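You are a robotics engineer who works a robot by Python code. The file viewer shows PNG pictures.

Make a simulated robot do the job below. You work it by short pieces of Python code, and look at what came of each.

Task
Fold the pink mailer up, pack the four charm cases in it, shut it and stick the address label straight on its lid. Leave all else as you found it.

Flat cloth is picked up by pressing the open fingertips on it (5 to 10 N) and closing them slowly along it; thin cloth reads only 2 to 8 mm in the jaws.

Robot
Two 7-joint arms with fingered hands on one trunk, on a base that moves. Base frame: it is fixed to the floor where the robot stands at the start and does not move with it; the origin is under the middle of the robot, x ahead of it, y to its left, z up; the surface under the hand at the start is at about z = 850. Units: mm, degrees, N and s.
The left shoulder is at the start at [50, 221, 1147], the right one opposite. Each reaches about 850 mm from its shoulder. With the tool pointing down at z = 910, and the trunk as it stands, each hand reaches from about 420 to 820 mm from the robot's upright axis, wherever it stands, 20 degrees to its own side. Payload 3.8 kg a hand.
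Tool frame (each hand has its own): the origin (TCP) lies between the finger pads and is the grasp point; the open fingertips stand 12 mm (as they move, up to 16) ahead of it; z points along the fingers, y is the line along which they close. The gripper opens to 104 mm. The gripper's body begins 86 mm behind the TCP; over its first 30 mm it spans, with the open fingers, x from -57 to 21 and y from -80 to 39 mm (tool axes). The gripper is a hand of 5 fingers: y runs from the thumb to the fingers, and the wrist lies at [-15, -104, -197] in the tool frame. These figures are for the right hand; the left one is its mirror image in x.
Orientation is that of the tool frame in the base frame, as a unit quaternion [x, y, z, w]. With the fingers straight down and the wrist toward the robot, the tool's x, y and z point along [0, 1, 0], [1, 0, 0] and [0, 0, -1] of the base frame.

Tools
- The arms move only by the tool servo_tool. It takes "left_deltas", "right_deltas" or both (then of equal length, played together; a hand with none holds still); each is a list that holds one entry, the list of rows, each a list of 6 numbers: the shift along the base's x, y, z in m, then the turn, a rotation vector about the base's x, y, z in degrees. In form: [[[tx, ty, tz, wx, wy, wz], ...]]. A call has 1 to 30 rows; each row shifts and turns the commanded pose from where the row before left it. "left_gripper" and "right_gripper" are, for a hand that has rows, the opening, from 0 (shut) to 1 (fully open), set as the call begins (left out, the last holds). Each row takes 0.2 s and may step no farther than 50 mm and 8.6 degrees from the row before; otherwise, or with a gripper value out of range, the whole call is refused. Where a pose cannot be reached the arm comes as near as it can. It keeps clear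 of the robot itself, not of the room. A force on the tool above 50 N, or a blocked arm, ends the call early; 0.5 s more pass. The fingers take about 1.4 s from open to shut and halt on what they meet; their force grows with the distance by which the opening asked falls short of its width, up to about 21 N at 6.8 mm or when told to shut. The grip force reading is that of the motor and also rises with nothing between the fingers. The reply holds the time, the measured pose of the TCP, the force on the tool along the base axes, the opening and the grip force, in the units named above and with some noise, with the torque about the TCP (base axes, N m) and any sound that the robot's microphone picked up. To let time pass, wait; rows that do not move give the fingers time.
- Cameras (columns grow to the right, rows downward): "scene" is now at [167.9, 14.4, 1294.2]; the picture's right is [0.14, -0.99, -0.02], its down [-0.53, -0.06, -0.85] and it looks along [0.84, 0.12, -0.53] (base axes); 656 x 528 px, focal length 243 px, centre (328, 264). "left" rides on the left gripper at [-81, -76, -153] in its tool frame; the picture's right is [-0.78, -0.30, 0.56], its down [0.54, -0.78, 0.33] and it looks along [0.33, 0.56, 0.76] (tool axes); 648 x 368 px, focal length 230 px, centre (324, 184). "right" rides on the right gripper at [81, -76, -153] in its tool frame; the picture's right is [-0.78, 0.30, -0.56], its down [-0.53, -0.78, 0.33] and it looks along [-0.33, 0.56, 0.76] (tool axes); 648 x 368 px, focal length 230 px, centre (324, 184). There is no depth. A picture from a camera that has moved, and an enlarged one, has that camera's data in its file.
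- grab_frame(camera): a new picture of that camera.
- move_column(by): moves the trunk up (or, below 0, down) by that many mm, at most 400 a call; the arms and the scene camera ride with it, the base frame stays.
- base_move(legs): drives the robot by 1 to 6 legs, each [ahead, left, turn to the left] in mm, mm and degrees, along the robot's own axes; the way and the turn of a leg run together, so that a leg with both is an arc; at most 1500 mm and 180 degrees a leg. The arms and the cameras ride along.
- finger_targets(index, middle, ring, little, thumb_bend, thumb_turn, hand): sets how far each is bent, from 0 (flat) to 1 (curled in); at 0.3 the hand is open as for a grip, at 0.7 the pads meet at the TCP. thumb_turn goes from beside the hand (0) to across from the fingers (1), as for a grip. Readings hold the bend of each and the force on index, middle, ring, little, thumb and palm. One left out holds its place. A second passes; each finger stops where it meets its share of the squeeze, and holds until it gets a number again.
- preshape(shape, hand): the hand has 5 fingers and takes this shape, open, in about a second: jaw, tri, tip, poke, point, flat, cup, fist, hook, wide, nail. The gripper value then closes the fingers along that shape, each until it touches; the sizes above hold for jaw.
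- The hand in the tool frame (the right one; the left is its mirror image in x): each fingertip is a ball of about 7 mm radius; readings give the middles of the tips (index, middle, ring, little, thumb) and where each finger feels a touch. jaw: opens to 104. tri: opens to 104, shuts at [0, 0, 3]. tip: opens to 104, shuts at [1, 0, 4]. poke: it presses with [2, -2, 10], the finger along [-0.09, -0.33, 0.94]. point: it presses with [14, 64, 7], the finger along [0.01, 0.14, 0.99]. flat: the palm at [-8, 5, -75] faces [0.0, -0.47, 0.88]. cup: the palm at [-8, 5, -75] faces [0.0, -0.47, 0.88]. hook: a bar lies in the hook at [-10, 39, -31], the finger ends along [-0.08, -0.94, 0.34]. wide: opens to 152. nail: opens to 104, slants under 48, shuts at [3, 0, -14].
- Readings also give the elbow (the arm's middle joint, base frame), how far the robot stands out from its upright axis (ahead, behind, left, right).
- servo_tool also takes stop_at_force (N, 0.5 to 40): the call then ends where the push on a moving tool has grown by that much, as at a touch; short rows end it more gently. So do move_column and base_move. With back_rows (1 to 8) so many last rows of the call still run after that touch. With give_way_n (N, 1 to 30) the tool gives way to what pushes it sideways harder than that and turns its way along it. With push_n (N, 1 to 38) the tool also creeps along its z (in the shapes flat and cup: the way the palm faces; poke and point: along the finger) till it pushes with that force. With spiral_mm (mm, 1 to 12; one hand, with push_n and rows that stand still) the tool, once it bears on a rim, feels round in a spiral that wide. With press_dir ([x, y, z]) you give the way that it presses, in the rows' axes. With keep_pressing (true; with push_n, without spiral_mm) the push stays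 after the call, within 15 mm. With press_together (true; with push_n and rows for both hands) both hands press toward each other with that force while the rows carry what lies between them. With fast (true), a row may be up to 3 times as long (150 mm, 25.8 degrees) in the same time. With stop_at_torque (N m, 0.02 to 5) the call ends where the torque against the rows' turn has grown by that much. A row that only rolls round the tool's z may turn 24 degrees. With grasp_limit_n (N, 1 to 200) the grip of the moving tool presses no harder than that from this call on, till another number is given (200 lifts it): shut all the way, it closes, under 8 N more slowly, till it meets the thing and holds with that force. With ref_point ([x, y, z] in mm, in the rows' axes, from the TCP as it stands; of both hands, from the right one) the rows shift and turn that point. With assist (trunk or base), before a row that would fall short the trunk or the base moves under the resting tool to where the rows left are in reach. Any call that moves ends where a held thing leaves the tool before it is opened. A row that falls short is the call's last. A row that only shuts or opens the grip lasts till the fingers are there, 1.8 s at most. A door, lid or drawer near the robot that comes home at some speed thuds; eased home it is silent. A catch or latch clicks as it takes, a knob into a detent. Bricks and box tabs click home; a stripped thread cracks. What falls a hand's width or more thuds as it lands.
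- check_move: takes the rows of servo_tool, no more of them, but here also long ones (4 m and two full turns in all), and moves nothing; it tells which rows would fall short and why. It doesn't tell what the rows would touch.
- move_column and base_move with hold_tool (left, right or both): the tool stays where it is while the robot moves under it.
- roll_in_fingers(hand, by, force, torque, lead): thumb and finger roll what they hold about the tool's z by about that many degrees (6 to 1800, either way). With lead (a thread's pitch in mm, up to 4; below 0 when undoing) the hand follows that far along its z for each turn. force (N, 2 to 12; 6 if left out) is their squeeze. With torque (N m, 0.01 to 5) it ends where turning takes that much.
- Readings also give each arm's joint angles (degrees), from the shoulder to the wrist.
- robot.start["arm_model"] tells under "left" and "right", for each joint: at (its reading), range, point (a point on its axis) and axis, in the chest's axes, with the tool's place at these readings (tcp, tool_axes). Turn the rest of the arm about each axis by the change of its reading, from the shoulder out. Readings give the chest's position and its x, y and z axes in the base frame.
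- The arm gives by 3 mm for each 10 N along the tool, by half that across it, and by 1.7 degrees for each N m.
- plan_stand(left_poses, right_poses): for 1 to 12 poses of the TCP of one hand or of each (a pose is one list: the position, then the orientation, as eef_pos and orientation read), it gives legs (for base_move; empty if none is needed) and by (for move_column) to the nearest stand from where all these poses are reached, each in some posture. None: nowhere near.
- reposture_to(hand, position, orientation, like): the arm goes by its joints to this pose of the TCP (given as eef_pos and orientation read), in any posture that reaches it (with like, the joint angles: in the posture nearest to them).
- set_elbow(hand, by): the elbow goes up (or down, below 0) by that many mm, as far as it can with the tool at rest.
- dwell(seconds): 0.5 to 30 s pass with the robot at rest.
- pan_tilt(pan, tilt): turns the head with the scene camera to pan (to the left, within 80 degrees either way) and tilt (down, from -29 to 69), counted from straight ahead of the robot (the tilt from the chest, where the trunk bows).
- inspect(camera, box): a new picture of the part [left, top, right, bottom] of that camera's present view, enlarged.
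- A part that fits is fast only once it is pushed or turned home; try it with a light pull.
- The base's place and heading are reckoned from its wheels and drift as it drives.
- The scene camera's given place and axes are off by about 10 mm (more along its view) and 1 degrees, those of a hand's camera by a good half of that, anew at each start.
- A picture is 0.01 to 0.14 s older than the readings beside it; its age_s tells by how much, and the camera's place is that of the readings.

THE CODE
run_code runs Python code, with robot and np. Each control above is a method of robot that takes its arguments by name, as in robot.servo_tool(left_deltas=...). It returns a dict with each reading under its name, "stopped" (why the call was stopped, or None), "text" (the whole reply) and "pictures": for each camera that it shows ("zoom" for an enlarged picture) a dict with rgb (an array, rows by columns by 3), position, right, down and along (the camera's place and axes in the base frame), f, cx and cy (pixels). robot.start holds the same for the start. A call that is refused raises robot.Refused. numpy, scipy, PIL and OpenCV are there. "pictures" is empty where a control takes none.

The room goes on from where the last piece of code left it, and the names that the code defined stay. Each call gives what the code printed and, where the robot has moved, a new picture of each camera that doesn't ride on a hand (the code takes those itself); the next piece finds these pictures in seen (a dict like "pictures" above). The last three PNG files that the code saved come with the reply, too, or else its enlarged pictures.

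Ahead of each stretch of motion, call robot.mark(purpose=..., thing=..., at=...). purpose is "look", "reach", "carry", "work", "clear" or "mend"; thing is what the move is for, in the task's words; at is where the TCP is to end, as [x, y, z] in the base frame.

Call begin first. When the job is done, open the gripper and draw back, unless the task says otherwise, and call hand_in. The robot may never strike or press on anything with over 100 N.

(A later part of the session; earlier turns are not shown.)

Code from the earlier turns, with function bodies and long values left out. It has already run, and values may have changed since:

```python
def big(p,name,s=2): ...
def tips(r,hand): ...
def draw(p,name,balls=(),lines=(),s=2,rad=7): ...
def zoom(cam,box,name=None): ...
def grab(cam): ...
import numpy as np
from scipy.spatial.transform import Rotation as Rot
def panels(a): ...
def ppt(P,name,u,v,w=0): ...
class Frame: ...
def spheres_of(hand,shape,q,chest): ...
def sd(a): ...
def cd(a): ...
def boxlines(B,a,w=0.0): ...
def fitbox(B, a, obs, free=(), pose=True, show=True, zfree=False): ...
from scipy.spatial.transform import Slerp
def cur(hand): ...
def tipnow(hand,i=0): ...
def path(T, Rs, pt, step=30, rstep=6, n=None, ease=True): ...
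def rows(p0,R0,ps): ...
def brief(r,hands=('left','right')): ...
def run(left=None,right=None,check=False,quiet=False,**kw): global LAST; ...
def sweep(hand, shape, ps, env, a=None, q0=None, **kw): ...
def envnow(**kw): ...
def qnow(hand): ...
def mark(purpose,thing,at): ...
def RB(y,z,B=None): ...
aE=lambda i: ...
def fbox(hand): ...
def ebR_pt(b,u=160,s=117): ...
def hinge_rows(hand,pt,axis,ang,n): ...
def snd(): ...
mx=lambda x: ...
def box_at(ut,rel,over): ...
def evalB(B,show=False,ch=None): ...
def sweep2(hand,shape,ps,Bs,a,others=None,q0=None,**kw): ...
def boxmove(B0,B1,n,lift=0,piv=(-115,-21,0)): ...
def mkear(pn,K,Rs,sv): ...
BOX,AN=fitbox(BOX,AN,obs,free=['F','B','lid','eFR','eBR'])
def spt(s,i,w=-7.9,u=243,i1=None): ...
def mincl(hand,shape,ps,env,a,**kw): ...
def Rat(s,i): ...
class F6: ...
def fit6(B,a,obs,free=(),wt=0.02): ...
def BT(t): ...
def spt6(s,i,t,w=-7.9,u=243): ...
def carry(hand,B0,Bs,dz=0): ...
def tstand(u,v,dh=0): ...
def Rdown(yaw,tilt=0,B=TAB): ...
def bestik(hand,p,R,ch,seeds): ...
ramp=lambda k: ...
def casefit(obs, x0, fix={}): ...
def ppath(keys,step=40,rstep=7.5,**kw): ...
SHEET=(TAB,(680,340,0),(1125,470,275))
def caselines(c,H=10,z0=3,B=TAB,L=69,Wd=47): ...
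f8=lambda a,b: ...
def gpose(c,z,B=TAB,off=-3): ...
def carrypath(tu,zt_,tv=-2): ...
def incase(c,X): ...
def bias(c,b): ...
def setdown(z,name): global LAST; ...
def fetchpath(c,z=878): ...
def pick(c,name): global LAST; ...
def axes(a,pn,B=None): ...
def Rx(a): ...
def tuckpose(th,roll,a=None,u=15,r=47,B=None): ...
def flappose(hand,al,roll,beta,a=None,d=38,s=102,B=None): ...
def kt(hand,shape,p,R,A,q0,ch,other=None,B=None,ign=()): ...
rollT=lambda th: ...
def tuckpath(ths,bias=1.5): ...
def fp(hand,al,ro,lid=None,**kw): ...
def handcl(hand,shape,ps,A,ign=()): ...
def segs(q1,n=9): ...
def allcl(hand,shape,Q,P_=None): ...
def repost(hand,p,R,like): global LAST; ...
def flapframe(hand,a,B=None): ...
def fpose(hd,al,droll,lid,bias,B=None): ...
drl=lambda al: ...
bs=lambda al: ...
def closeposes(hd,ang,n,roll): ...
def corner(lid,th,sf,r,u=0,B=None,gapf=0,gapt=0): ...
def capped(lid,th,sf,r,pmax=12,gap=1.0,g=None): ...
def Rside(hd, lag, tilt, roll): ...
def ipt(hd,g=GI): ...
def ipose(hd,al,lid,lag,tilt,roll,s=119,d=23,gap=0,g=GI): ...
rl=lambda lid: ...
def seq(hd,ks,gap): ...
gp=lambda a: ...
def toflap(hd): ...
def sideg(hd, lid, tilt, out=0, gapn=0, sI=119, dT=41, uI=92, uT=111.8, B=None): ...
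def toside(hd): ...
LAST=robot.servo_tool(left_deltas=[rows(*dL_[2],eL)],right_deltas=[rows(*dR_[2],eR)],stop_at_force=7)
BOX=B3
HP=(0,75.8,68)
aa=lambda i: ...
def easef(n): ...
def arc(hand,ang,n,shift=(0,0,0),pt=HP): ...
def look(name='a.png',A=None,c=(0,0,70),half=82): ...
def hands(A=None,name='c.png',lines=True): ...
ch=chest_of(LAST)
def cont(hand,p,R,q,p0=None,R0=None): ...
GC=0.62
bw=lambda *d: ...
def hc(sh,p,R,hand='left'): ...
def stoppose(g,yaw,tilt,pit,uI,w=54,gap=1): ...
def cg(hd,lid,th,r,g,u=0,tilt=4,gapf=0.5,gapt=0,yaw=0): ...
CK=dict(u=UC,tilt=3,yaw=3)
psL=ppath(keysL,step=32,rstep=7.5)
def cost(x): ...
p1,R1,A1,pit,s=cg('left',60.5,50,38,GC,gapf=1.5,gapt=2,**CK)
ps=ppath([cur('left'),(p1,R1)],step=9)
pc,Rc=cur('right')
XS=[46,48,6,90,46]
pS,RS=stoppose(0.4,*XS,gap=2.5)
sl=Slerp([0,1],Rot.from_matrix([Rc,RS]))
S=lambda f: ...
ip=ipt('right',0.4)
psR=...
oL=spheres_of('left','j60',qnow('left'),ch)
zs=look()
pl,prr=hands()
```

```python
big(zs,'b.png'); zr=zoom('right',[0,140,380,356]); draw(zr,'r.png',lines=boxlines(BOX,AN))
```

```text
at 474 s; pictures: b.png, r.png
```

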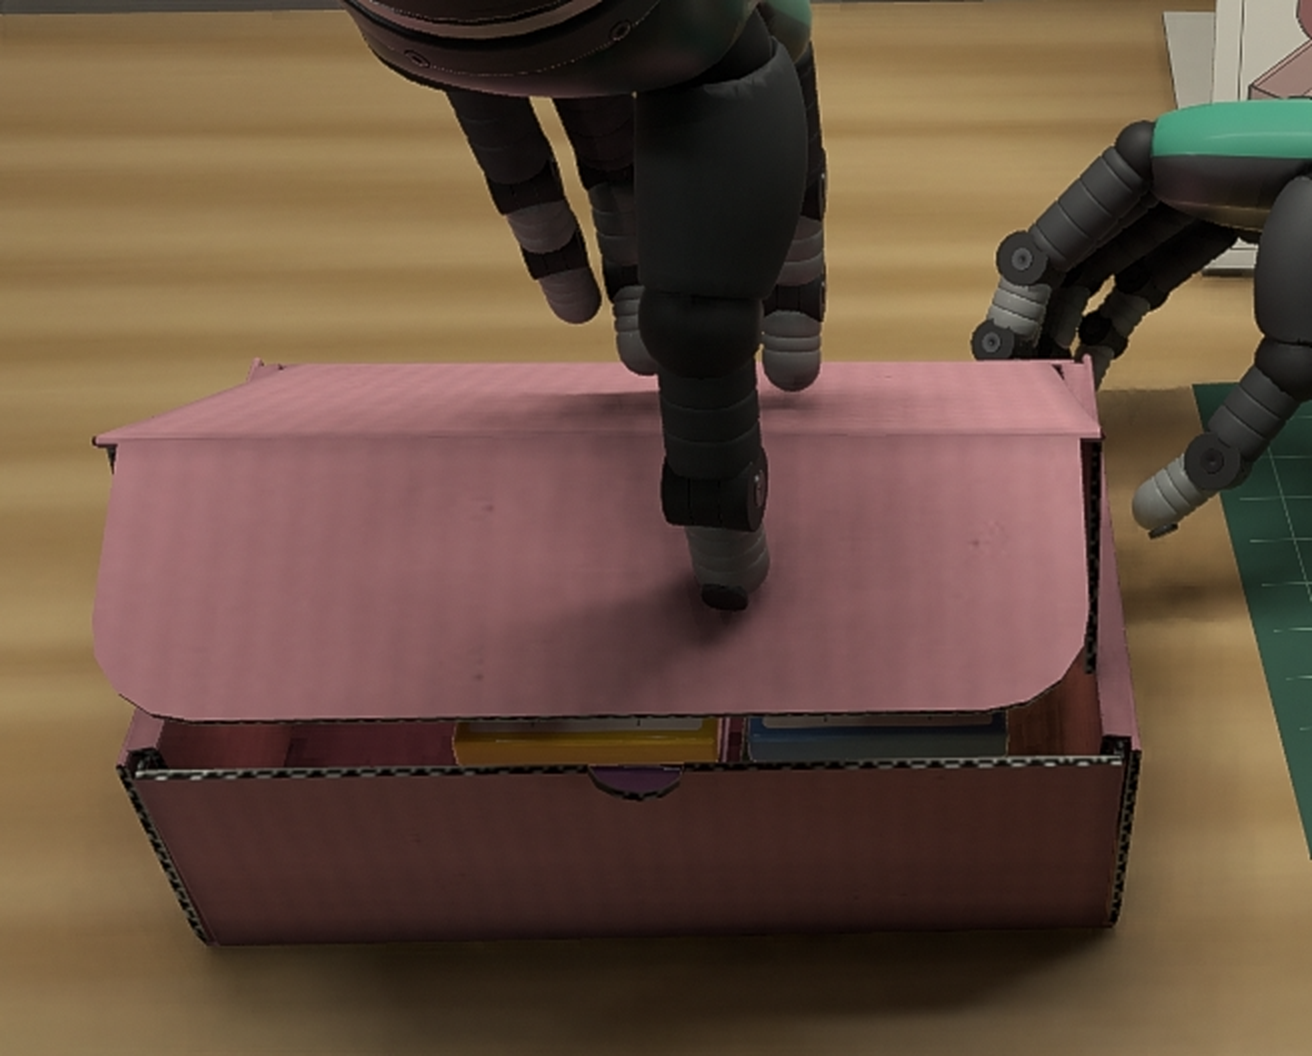

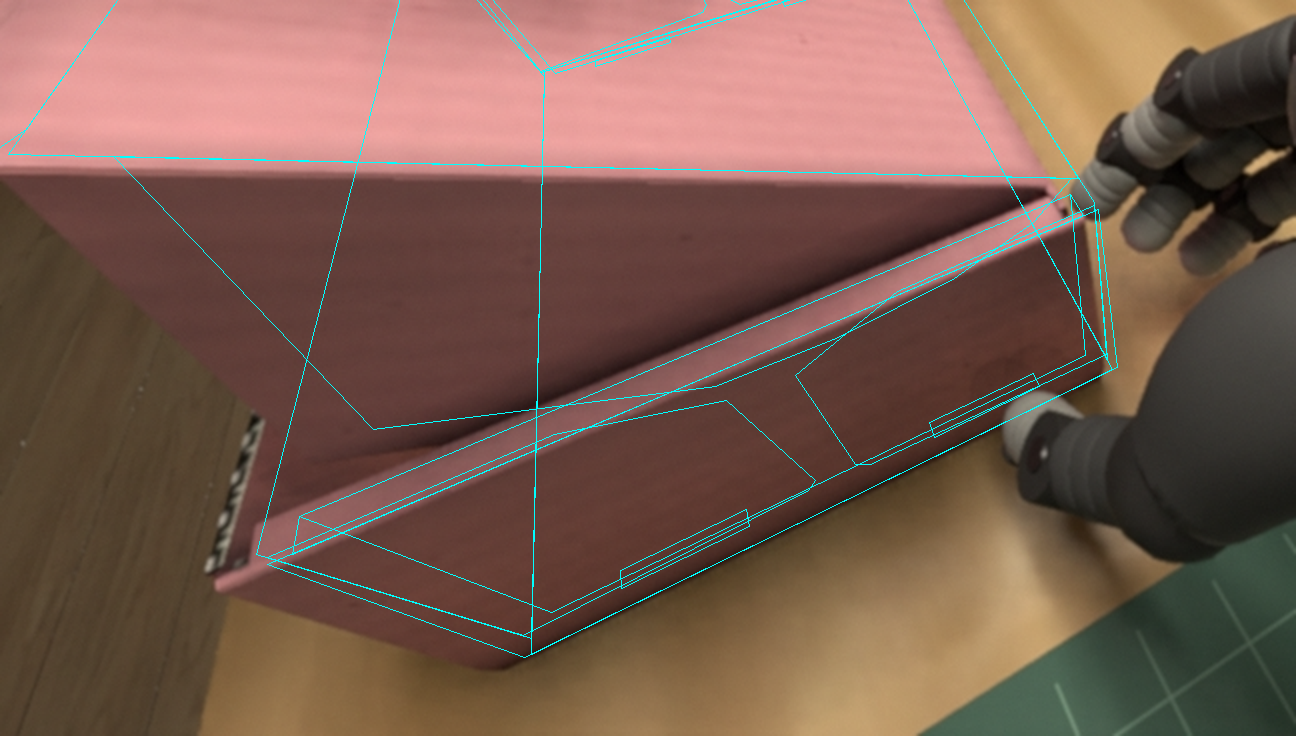

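```python
obs=[(zs,137,775,'F',-112.5,-143,0),(zs,1121,762,'F',112.5,-143,0),(zs,93,440,'lid',-104.5,287.5,0),(zs,1101,436,'lid',104.5,287.5,0),
(zs,205,941,'sL',-116,-75.5,0),(zs,1113,924,'sR',116,-75.5,0),(zs,119,767,'sL',-185,-75.5,0),(zs,1137,752,'sR',185,-75.5,0),(zs,180,718,'tuck',-82,351,0),(zs,1008,712,'tuck',82,351,0),
(zs,257,360,'sL',-185,75.5,0),(zs,1089,357,'sR',185,75.5,0)]
obr=[(zr,216,585,'sR',185,-75.5,0),(zr,503,668,'sR',116,-75.5,0),(zr,1103,376,'sR',116,75.5,0),(zr,1084,219,'sR',185,75.5,0),(zr,1048,186,'lid',104.5,142,0),(zr,211,570,'F',112.5,-143,0),(prr,180,88,'lid',-104.5,287.5,0)]
obl=[(pl,806,356,'lid',104.5,287.5,0),(pl,426,602,'lid',-104.5,287.5,0),(pl,730,226,'sR',185,75.5,0),(pl,526,708,'tuck',-82,351,0)]
for o_ in (obs,obr,obs+obr+obl):
    Bn,An=fitbox(BOX,AN,o_,free=('lid','tuck')); print(BOX.l(Bn.o),Bn.ang-BOX.ang)
print(Bn.l(tips(LAST,'right')[:2]),Bn.l(tips(LAST,'left')[[0,1,4]]))
Pn_=panels(An)
for nm,i in (('lid',0),('lid',1),('tuck',4)):
    print(nm,(np.linalg.inv(Pn_[nm][1])@np.r_[Bn.l(tips(LAST,'left')[i]),1])[:3]-[0,142 if nm=='lid' else 287.5,0])
```

```text
box [509.4 233.5 850.9] 4.34 {'lid': 60.8, 'tuck': 51.9} res [0.6 0.8 2.  0.3 1.3 1.  1.2 0.8 0.8 0.5 0.9 1.4]
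[ 0.  -1.9  0. ] 0.23986565358882306
box [504.6 233.4 850.9] 4.58 {'lid': 59.0, 'tuck': 50.0} res [1.4 2.  1.5 2.5 1.2 1.  0.8]
[-0.1 -6.7  0. ] 0.48172267159685145
box [507.1 233.2 850.9] 4.09 {'lid': 59.8, 'tuck': 53.6} res [1.4 1.4 1.9 1.  2.8 3.3 1.3 2.1 1.1 0.8 1.5 2.1 3.3 0.2 0.5 0.7 3.  2.4 5.1 3.1 0.4 4.5 1. ]
[ 0.2 -4.2  0. ] -0.011773020744333174
[[ 90.3  90.2  45. ]
 [ 97.5 100.8  33.2]] [[ 34.9  -4.7 131.5]
 [ 17.7  -4.5 129.5]
 [ 24.9 -82.5 138.9]]
lid [ 34.9 101.8 -11.8]
lid [ 17.7 100.6 -10.3]
tuck [24.9 34.  -7.9]
at 474 s; pictures: none, as the robot has not moved
```

```python
BOX=Frame(BOX.w((0,-3,0)),4.2); AN.update(lid=60.3,tuck=53)
ks=[cur('left')]+[cg('left',60.3,th,r,GC,gapf=2.0,gapt=gt,**CK)[:2] for th,r,gt in ((62,35.5,0),(72,36,-0.5),(82,36.5,-1),(92,37,-1.5),(101,37,-2))]
psL=ppath(ks,step=4.2)
pc,Rc=cur('right'); psR=[(pc+bw(0,-d,0),Rc) for d in (2.5,4.5,5.5)]
mark('work','tuck of the pink mailer',psL[-1][0])
print(len(psL)); run(psL,psR)
AN.update(tuck=100)
zs=look(); pl,prr=hands()
```

```text
9
t 475.9 stopped None [('left_touch', [None, None, None, None, [1.0, -37.4, 6.7]]), ('right_touch', [[7.8, 27.5, 5.5], None, None, None, None])]
  left tip(box) [ 39.5   7.4 119.7] F [-5.9, 1.3, 2.9] ff [0.0, 0.0, 0.0, 0.0, 5.8, 0.0] w 66.0 q [87, 30, -78, 112, 44, -83, 71]
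  right tip(box) [88.4 86.5 45. ] F [5.1, -1.5, -0.7] ff [4.5, 0.0, 0.0, 0.1, 0.0, 0.0] w 45.6 q [67, 29, -50, 53, 110, -70, -25]
  extra: ['left_touch: [-, -, -, -, [1.0, -37.4, 6.7]]', 'right_touch: [[7.8, 27.5, 5.5], -, -, -, -]', "left joints allow a turn about the tool's z of: [210.0, -120.0]", "right joints allow a turn about the tool's z of: [120.0, -20.0]"]
at 476 s; pictures: scene, l.png, r.png, c.png
```

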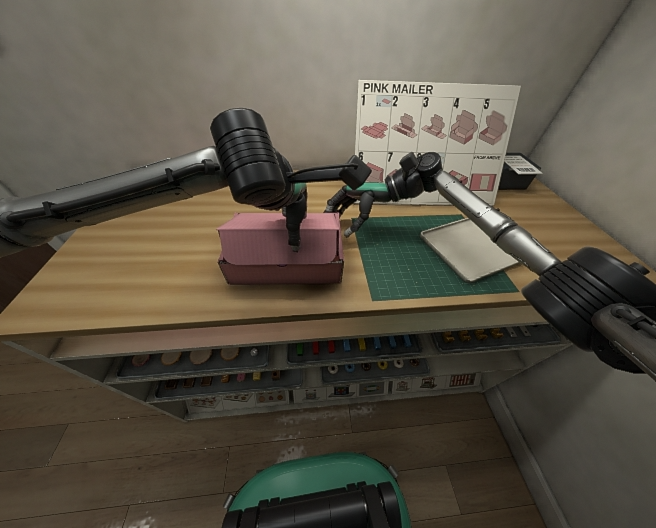

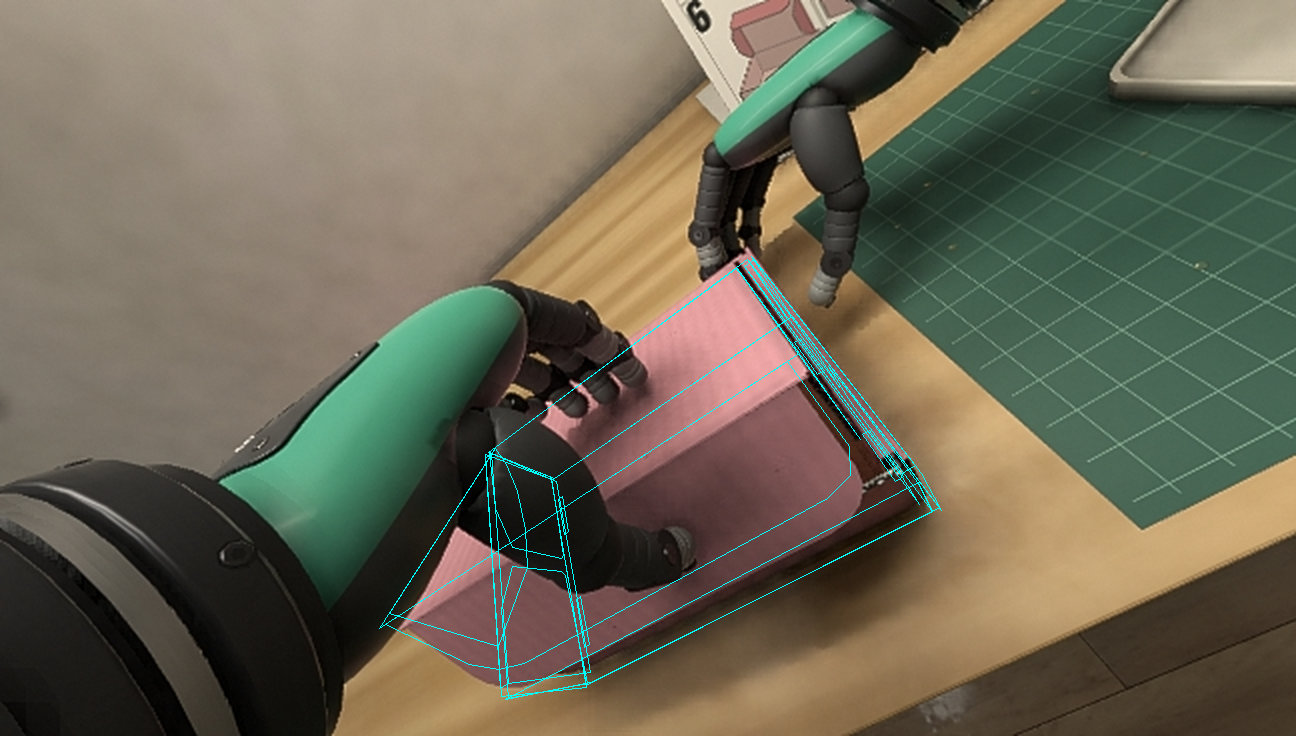

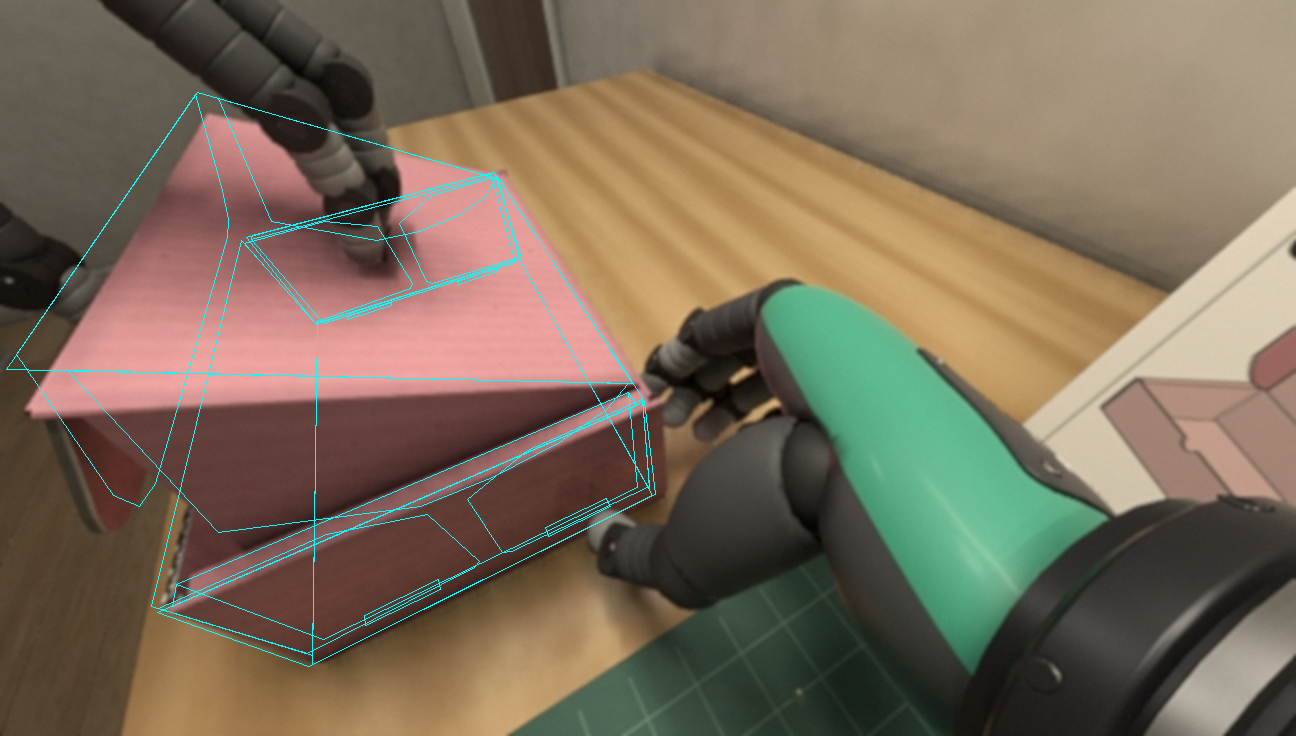

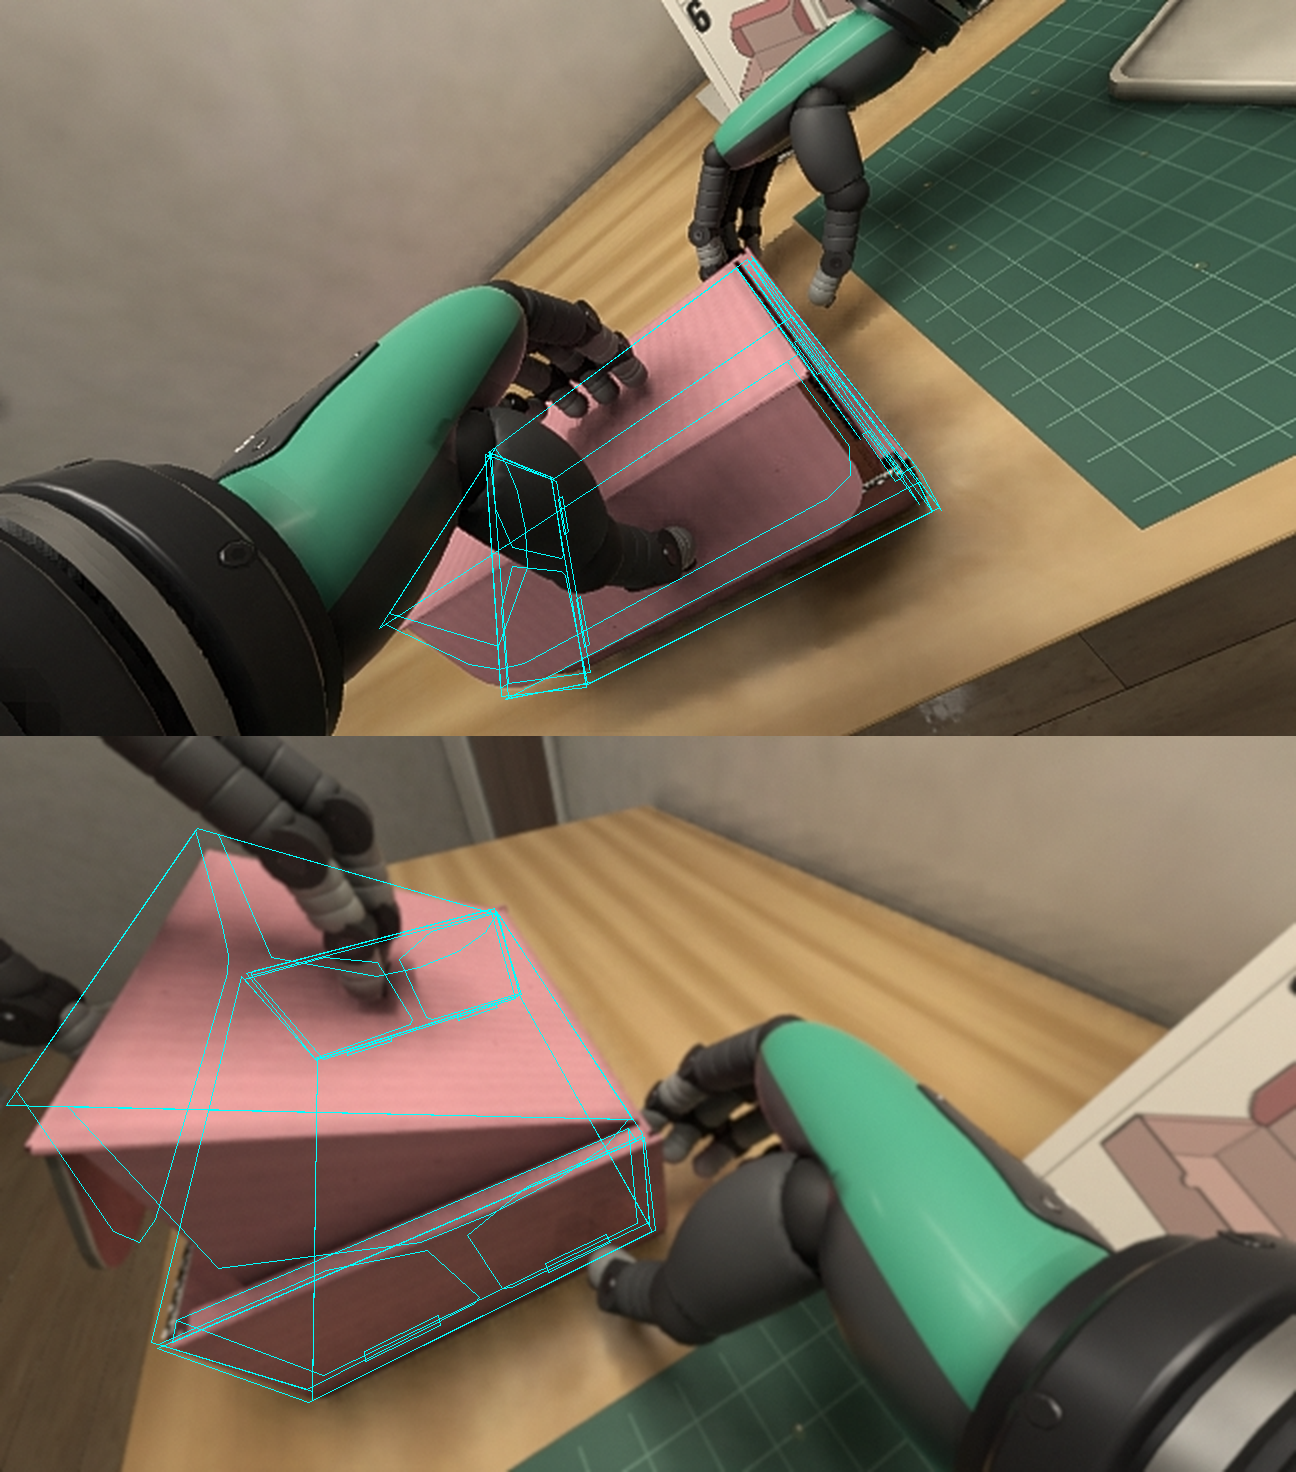

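```python
big(zs,'b.png'); big(pl,'l.png'); big(prr,'r.png')
```

```text
at 476 s; pictures: b.png, l.png, r.png
```

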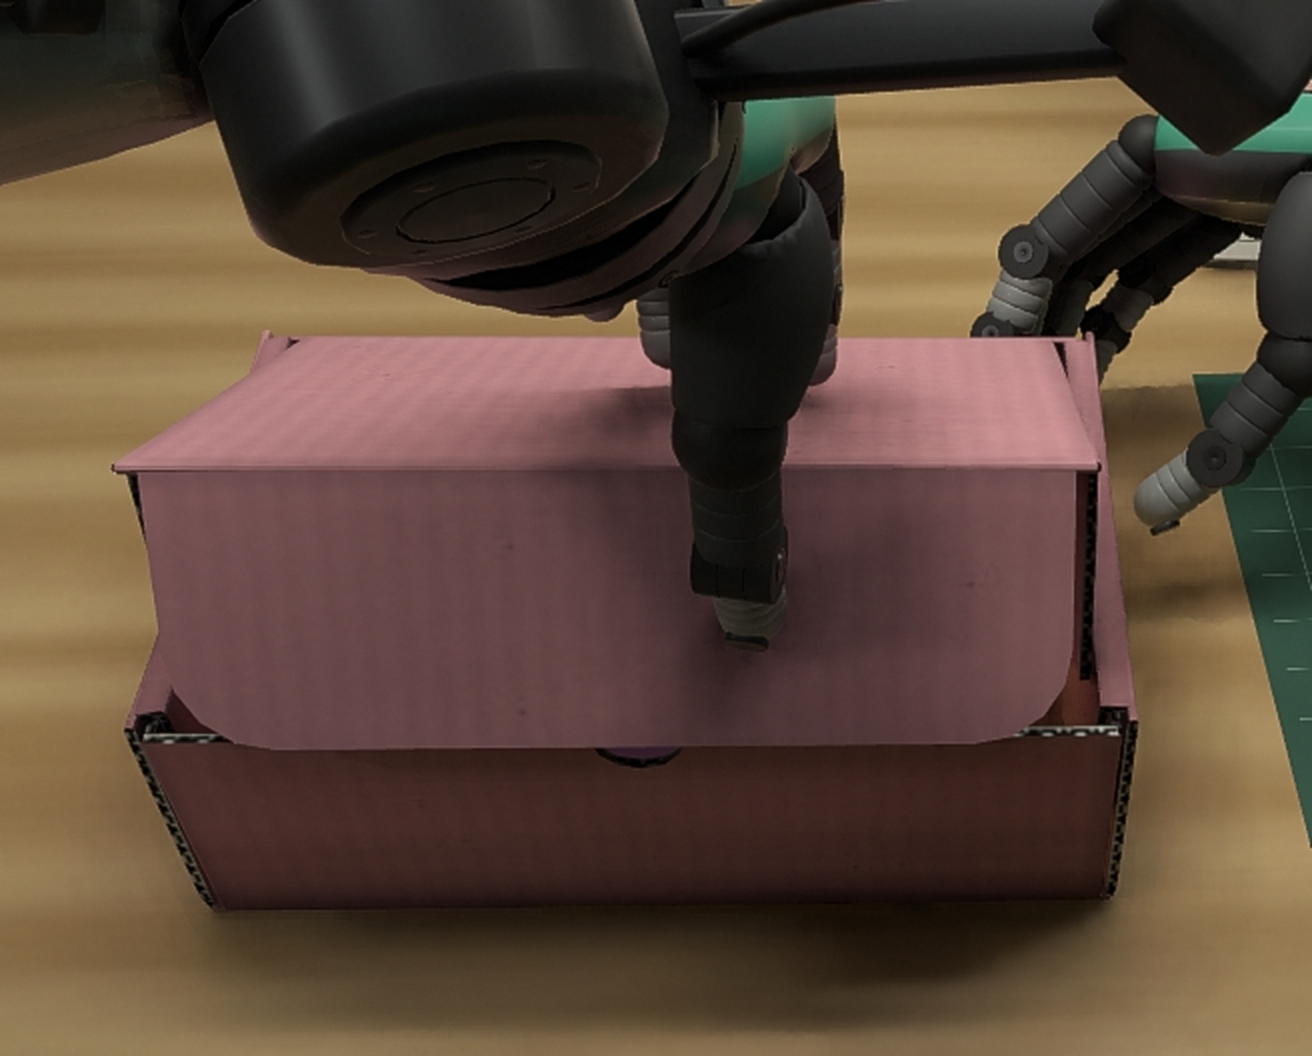

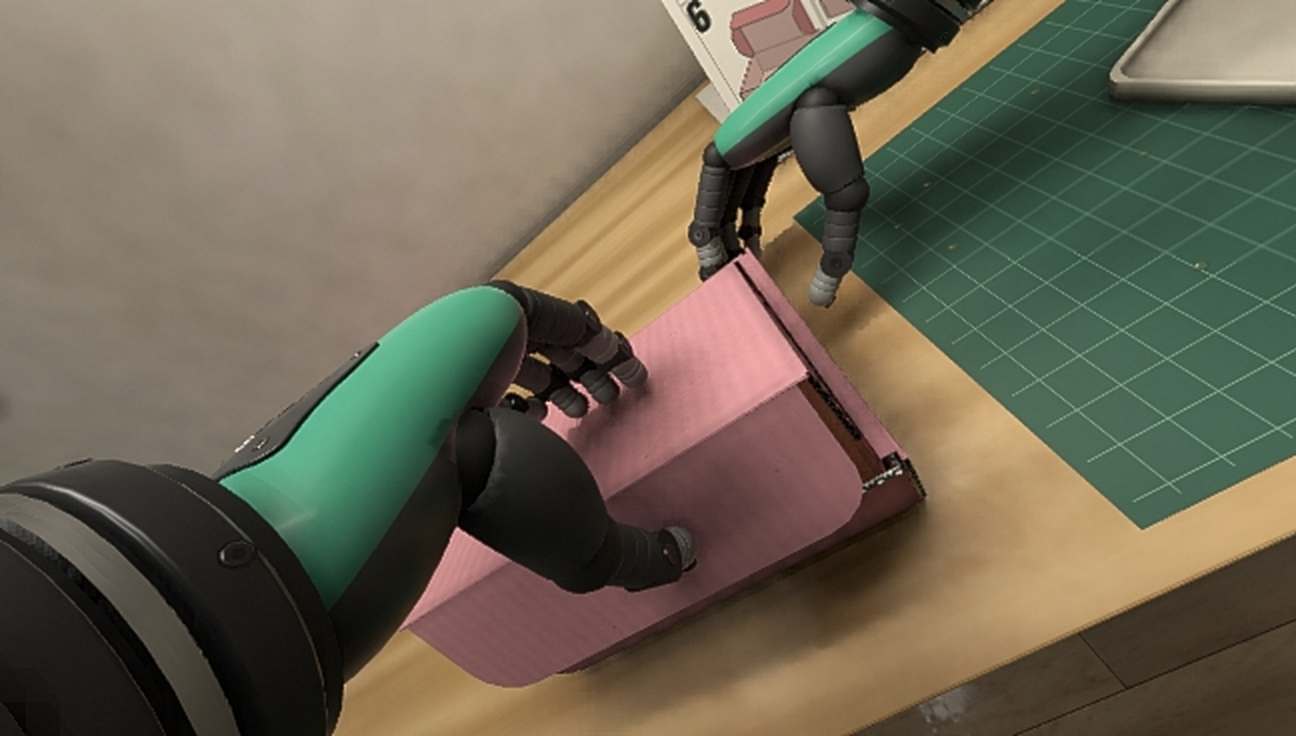

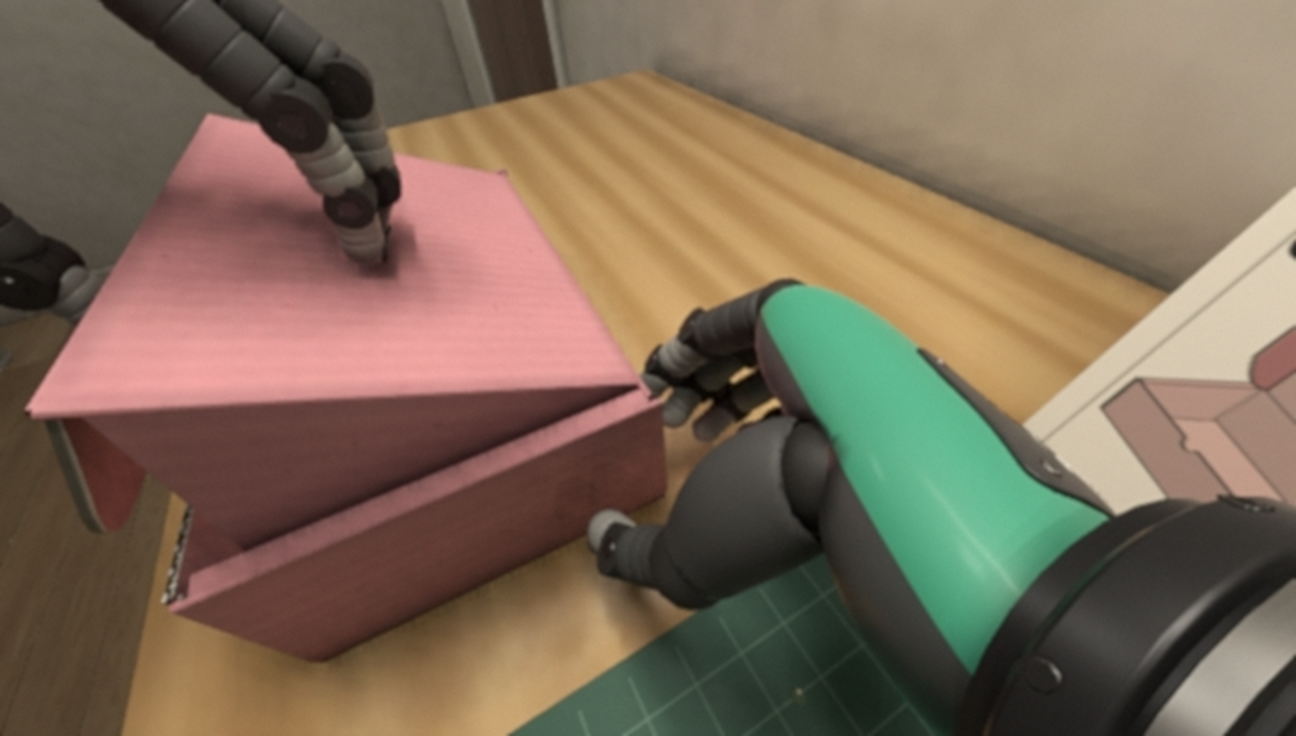

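```python
obs=[(zs,145,738,'F',-112.5,-143,0),(zs,1118,732,'F',112.5,-143,0),(zs,113,467,'lid',-104.5,287.5,0),(zs,1099,466,'lid',104.5,287.5,0),
(zs,211,907,'sL',-116,-75.5,0),(zs,1110,897,'sR',116,-75.5,0),(zs,128,730,'sL',-185,-75.5,0),(zs,1134,722,'sR',185,-75.5,0),(zs,275,748,'tuck',-82,351,-.85),(zs,975,743,'tuck',82,351,-.85),
(zs,265,333,'sL',-185,75.5,0),(zs,1090,335,'sR',185,75.5,0)]
obr=[(prr,171,609,'sR',185,-75.5,0),(prr,320,660,'sR',116,-75.5,0),(prr,664,495,'sR',116,75.5,0),(prr,661,402,'sR',185,75.5,0),(prr,640,385,'lid',104.5,142,0),(prr,168,600,'F',112.5,-143,0),(prr,208,115,'lid',-104.5,287.5,0),(prr,28,411,'lid',104.5,287.5,0),(prr,96,530,'tuck',94,346,0)]
obl=[(pl,807,373,'lid',104.5,287.5,0),(pl,400,630,'lid',-104.5,287.5,0),(pl,748,249,'sR',185,75.5,0),(pl,925,497,'sR',116,-75.5,0),(pl,905,458,'sR',185,-75.5,0)]
for o_ in (obs,obr,obs+obr+obl):
    Bn,An=fitbox(BOX,{**AN,'tuck':82},o_,free=('lid','tuck')); print(BOX.l(Bn.o),Bn.ang-BOX.ang, 'tip',ppt(panels(An),'tuck',0,351,0))
def report(Bn,An):
    print('R idx',Bn.l(tips(LAST,'right')[0]),'L',Bn.l(tips(LAST,'left')[[0,1,4]]).tolist())
    Pn_=panels(An)
    for nm,i in (('lid',0),('lid',1),('tuck',4)):
        print(nm,(np.linalg.inv(Pn_[nm][1])@np.r_[Bn.l(tips(LAST,'left')[i]),1])[:3]-[0,142 if nm=='lid' else 287.5,0])
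report(Bn,An); print(BOX.l(psL[-1][0]),BOX.l(cur('left')[0]),np.degrees((Rot.from_matrix(cur('left')[1]@psL[-1][1].T)).as_rotvec()@BOX.R), BOX.l(psR[-1][0]),BOX.l(cur('right')[0]))
```

```text
box [516.6 233.8 850.9] 3.88 {'lid': 66.2, 'tuck': 88.3} res [0.7 0.7 1.8 0.8 1.  0.6 0.8 0.9 2.2 3.8 1.3 1.2]
[0.3 8.3 0. ] -0.32207288016929514 tip [  0.  -84.6  73.6]
box [512.3 232.6 850.9] 3.9 {'lid': 64.4, 'tuck': 84.0} res [0.  1.9 0.5 2.3 1.3 1.2 1.2 3.1 1.4]
[ 1.2  3.9 -0. ] -0.29844265756122956 tip [  0.  -88.5  81. ]
box [514.2 233.2 850.9] 3.57 {'lid': 64.9, 'tuck': 82.3} res [1.6 1.7 1.9 0.8 2.5 3.1 1.4 2.4 5.6 4.2 2.  2.  2.3 0.4 1.4 1.5 2.5 1.1 4.3 5.5 1.  1.8 2.1 1.6 5.4 4. ]
[0.7 5.8 0. ] -0.6330417200493907 tip [  0.  -90.1  80.7]
R idx [86.9 81.6 45. ] L [[38.80178117615836, 2.0283740876790377, 119.66840959158355], [21.55670340177809, 2.4413916850560513, 117.99906570255632], [28.451421738953336, -77.49628070293436, 111.62792826554198]]
lid [ 38.8  89.1 -13.2]
lid [ 21.6  88.  -11.9]
tuck [28.5 30.9 -7. ]
[ 30.4 -27.8 118.6] [ 31.5 -31.3 118.7] [-0.2  0.3 -0.1] [115.6  68.5  40.4] [115.9  70.   40.4]
at 476 s; pictures: none, as the robot has not moved
```

```python
BOX=Frame((514.6,233.3,850.9),3.8)
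pc,Rc=cur('left'); psL=[(pc+bw(0,d,d*0.08),Rc) for d in (2.5,6,9.5,12,13.5)]
mark('work','tuck of the pink mailer',psL[-1][0])
run(psL,None)
AN.update(tuck=103,lid=62.5)
zs=look(); pl,prr=hands(); big(zs,'b.png'); draw(zs,'a.png',lines=boxlines(BOX,AN)); draw(prr,'r.png',lines=boxlines(BOX,AN))
```

```text
t 477.8 stopped None [('left_touch', [None, None, None, None, [-0.2, -34.5, 3.4]]), ('right_touch', [[8.5, 27.3, 7.2], None, None, None, None])]
  left tip(box) [ 37.6  16.3 119.5] F [-8.0, 2.5, 2.8] ff [0.0, 0.1, 0.0, 0.0, 6.8, 0.0] w 64.3 q [87, 29, -78, 109, 44, -82, 70]
  right tip(box) [89.3 81.8 45.3] F [7.1, -1.2, 0.0] ff [6.6, 0.1, 0.0, 0.1, 0.0, 0.0] w 45.0 q [67, 29, -50, 53, 110, -70, -25]
  extra: ['left_touch: [-, -, -, -, [-0.2, -34.5, 3.4]]', 'right_touch: [[8.5, 27.3, 7.2], -, -, -, -]', "left joints allow a turn about the tool's z of: [200.0, -130.0]"]
at 478 s; pictures: scene, b.png, a.png, r.png
```

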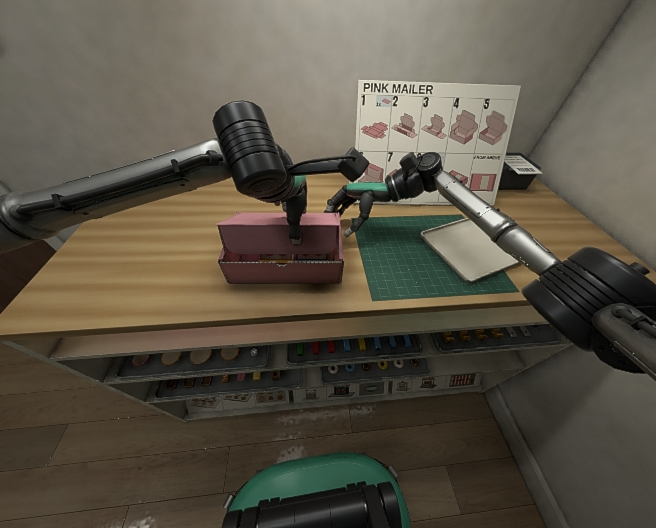

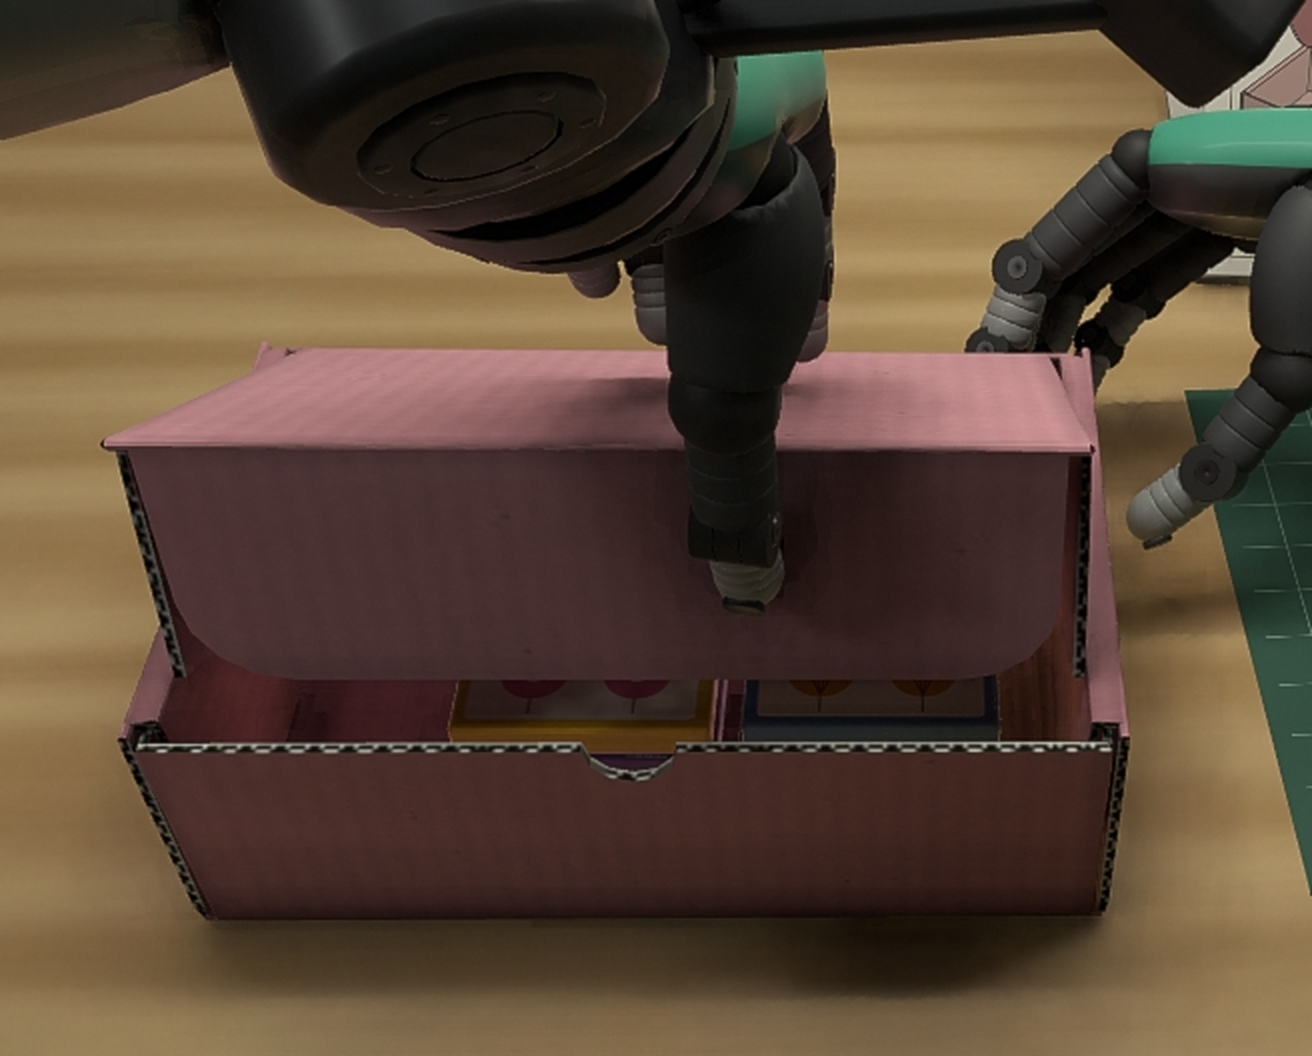

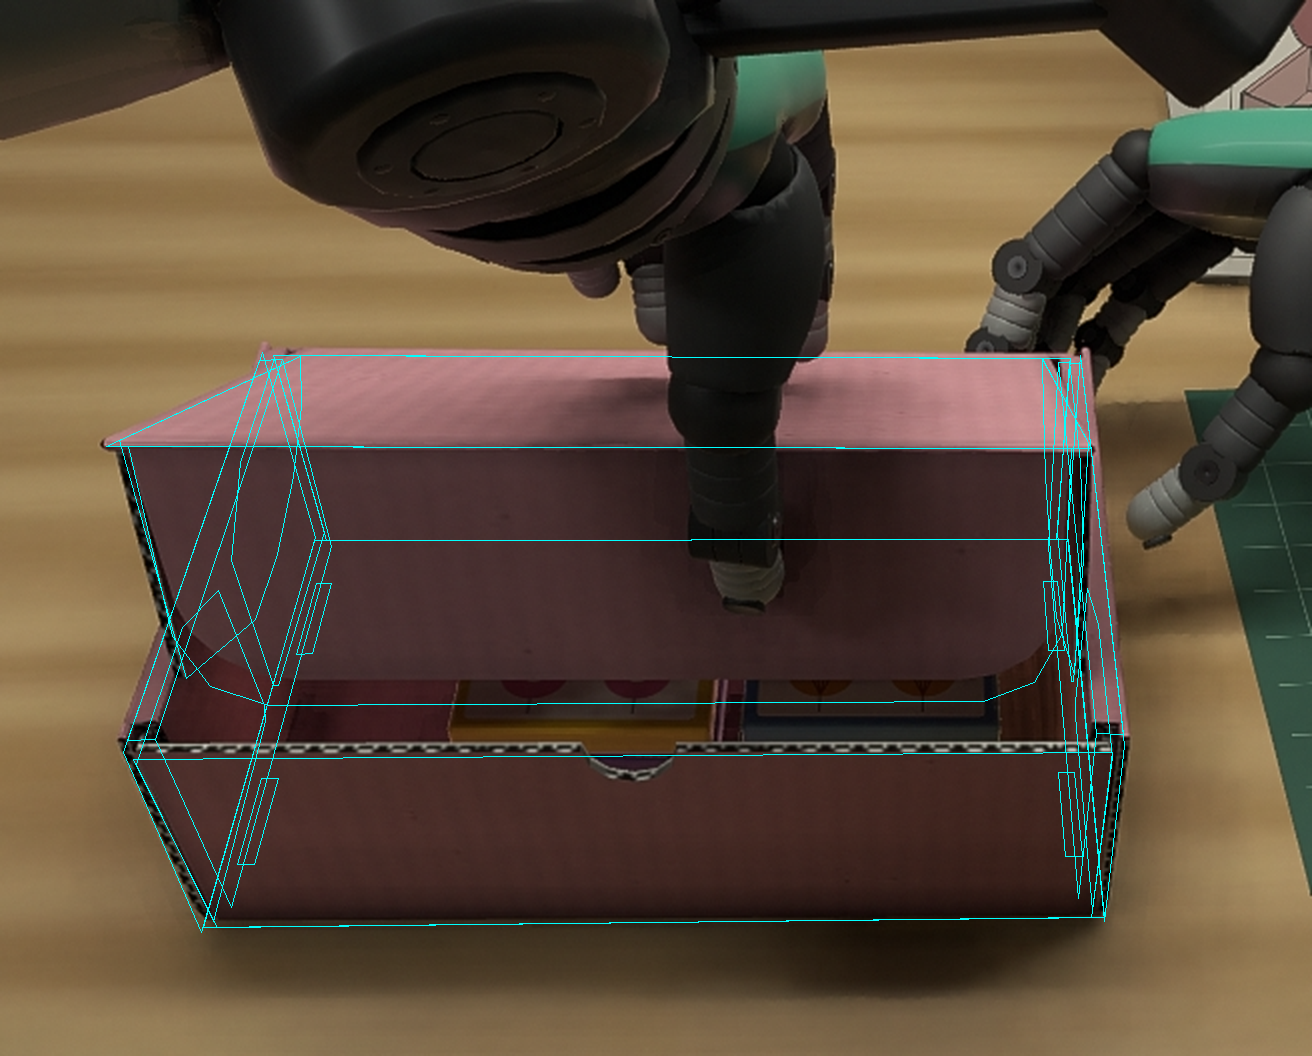

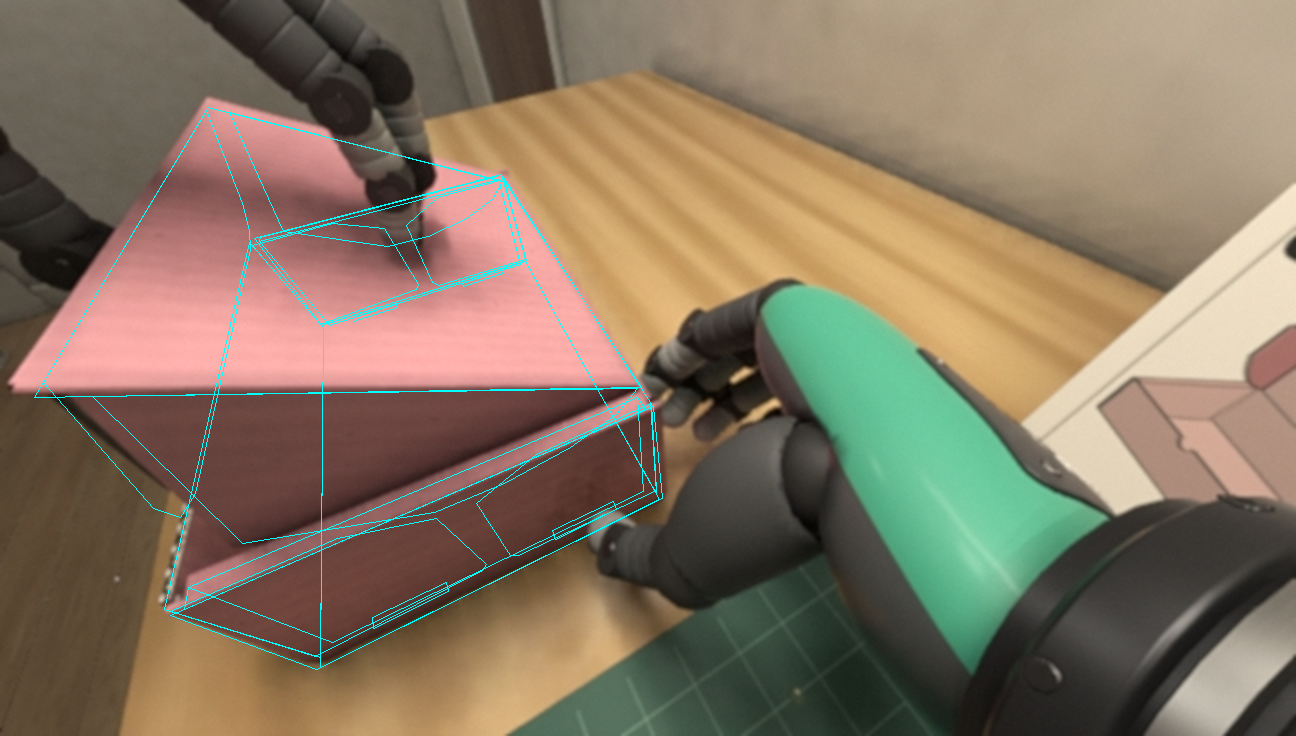

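```python
AN.update(lid=62,tuck=109)
pc,Rc=cur('left'); off=bw(-1,4.5,-0.8); K0=(pc+off,Rc); o=BOX.w(HP); ax=BOX.R[:,0]
def rotk(K,a,d=(0,0,0)):
    r=Rot.from_rotvec(np.radians(a)*ax); return (o+r.apply(K[0]-o)+bw(*d),r.as_matrix()@K[1])
ipL=ipt('left',GC)
def lidpose(lid,s,pit,gap=1.5,u=37):
    M=Rot.from_euler('x',pit,degrees=True).as_matrix()@Rot.from_euler('z',-3,degrees=True).as_matrix(); R=RB(M@[0,1,0],M@[sd(2),0,-cd(2)])
    return BOX.w(ppt(panels({**AN,'lid':lid}),'lid',u,142+s,-8.3-gap))-R@ipL,R
print('pitch now',np.degrees(np.arcsin((BOX.R.T@Rc)[2,1])),'s now',(np.linalg.inv(panels(AN)['lid'][1])@np.r_[BOX.l(tipnow('left')),1])[:3]-[0,142,0])
ks=[K0,rotk(K0,5,(0,-0.5,0)),rotk(K0,10,(0,-2,0)),lidpose(74.5,83,10),lidpose(80,91,3),lidpose(87,94,-1)]
for k in ks: print(BOX.l(k[0]+k[1]@ipL),BOX.l(k[0]+k[1]@[0.5,-8-52*GC,3.5]))
psL=ppath(ks,step=[6,6,5,6,6],rstep=3)
for k,a in zip(ks[2:],((72,106),(74.5,96),(80,95),(87,93))): print(a,handcl('left','j60',[k],{**AN,'lid':a[0],'tuck':a[1]})[:3])
print(len(psL)); qs=sweep('left','j60',psL,envnow(other=spheres_of('right','j45',qnow('right'),ch)),AN,ignore=('lid','tuck','fL','fR'))
```

```text
pitch now 5.817931237615441 s now [ 37.6  77.1 -15.6]
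[ 36.8  21.1 118.1] [ 26.4 -57.5 110.2]
[ 36.8  16.5 113.1] [ 26.4 -61.2  98.4]
[ 36.8  11.3 107.8] [ 26.4 -64.8  86.4]
[ 37.   -0.7 101.6] [ 26.3 -78.6  88.2]
[ 37.  -11.4  95.7] [ 26.3 -90.4  91.9]
[ 37.  -17.2  85.1] [ 26.3 -96.2  86.8]
(72, 106) [('tuck', (-8.1, 0)), ('lid', (-0.4, 0)), ('F', (12.6, 0))]
(74.5, 96) [('lid', (-1.5, 0)), ('tuck', (0.4, 0)), ('F', (8.4, 0))]
(80, 95) [('lid', (-1.8, 0)), ('tuck', (13.1, 0)), ('F', (15.0, 0))]
(87, 93) [('lid', (-1.9, 0)), ('F', (14.9, 0)), ('tuck', (18.0, 0))]
12
left sweep 12 [('-ikerr', (-0.0, 11)), ('F', (8.4, 6)), ('B', (63.4, 0)), ('tR', (65.1, 11)), ('iR', (65.1, 11)), ('eFR', (70.1, 11))] q end [70, 25, -63, 111, 38, -93, 61]
at 478 s; pictures: none, as the robot has not moved
```

```python
dL=rows(*K0,psL); dR=[[0.]*6 for _ in dL]
for i,d in ((5,2),(6,2.5),(7,1.5)): dR[i][:3]=list(bw(0,d,0)/1000)
mark('work','lid of the pink mailer',psL[-1][0])
LAST=robot.servo_tool(left_deltas=[dL],right_deltas=[dR]); brief(LAST)
AN.update(lid=87,tuck=93)
zs=look(); pl,prr=hands(); big(zs,'b.png'); draw(prr,'r.png',lines=boxlines(BOX,AN)); draw(pl,'l.png',lines=boxlines(BOX,AN))
```

```text
t 481.1 stopped None [('left_touch', [None, [14.7, 41.9, 11.6], None, None, None])]
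  left tip(box) [ 39.1 -19.5  89.6] F [1.9, 0.3, 3.9] ff [0.1, 4.3, 0.0, 0.0, 0.1, 0.0] w 63.7 q [86, 30, -78, 112, 48, -85, 71]
  right tip(box) [89.3 85.  46.8] F [0.0, 0.2, 0.8] ff [0.1, 0.0, 0.0, 0.0, 0.0, 0.0] w 45.0 q [69, 29, -52, 50, 112, -70, -26]
  extra: ['left_touch: [-, [14.7, 41.9, 11.6], -, -, -]', "left joints allow a turn about the tool's z of: [210.0, -120.0]", "right joints allow a turn about the tool's z of: [120.0, -20.0]"]
at 481 s; pictures: scene, b.png, r.png, l.png
```

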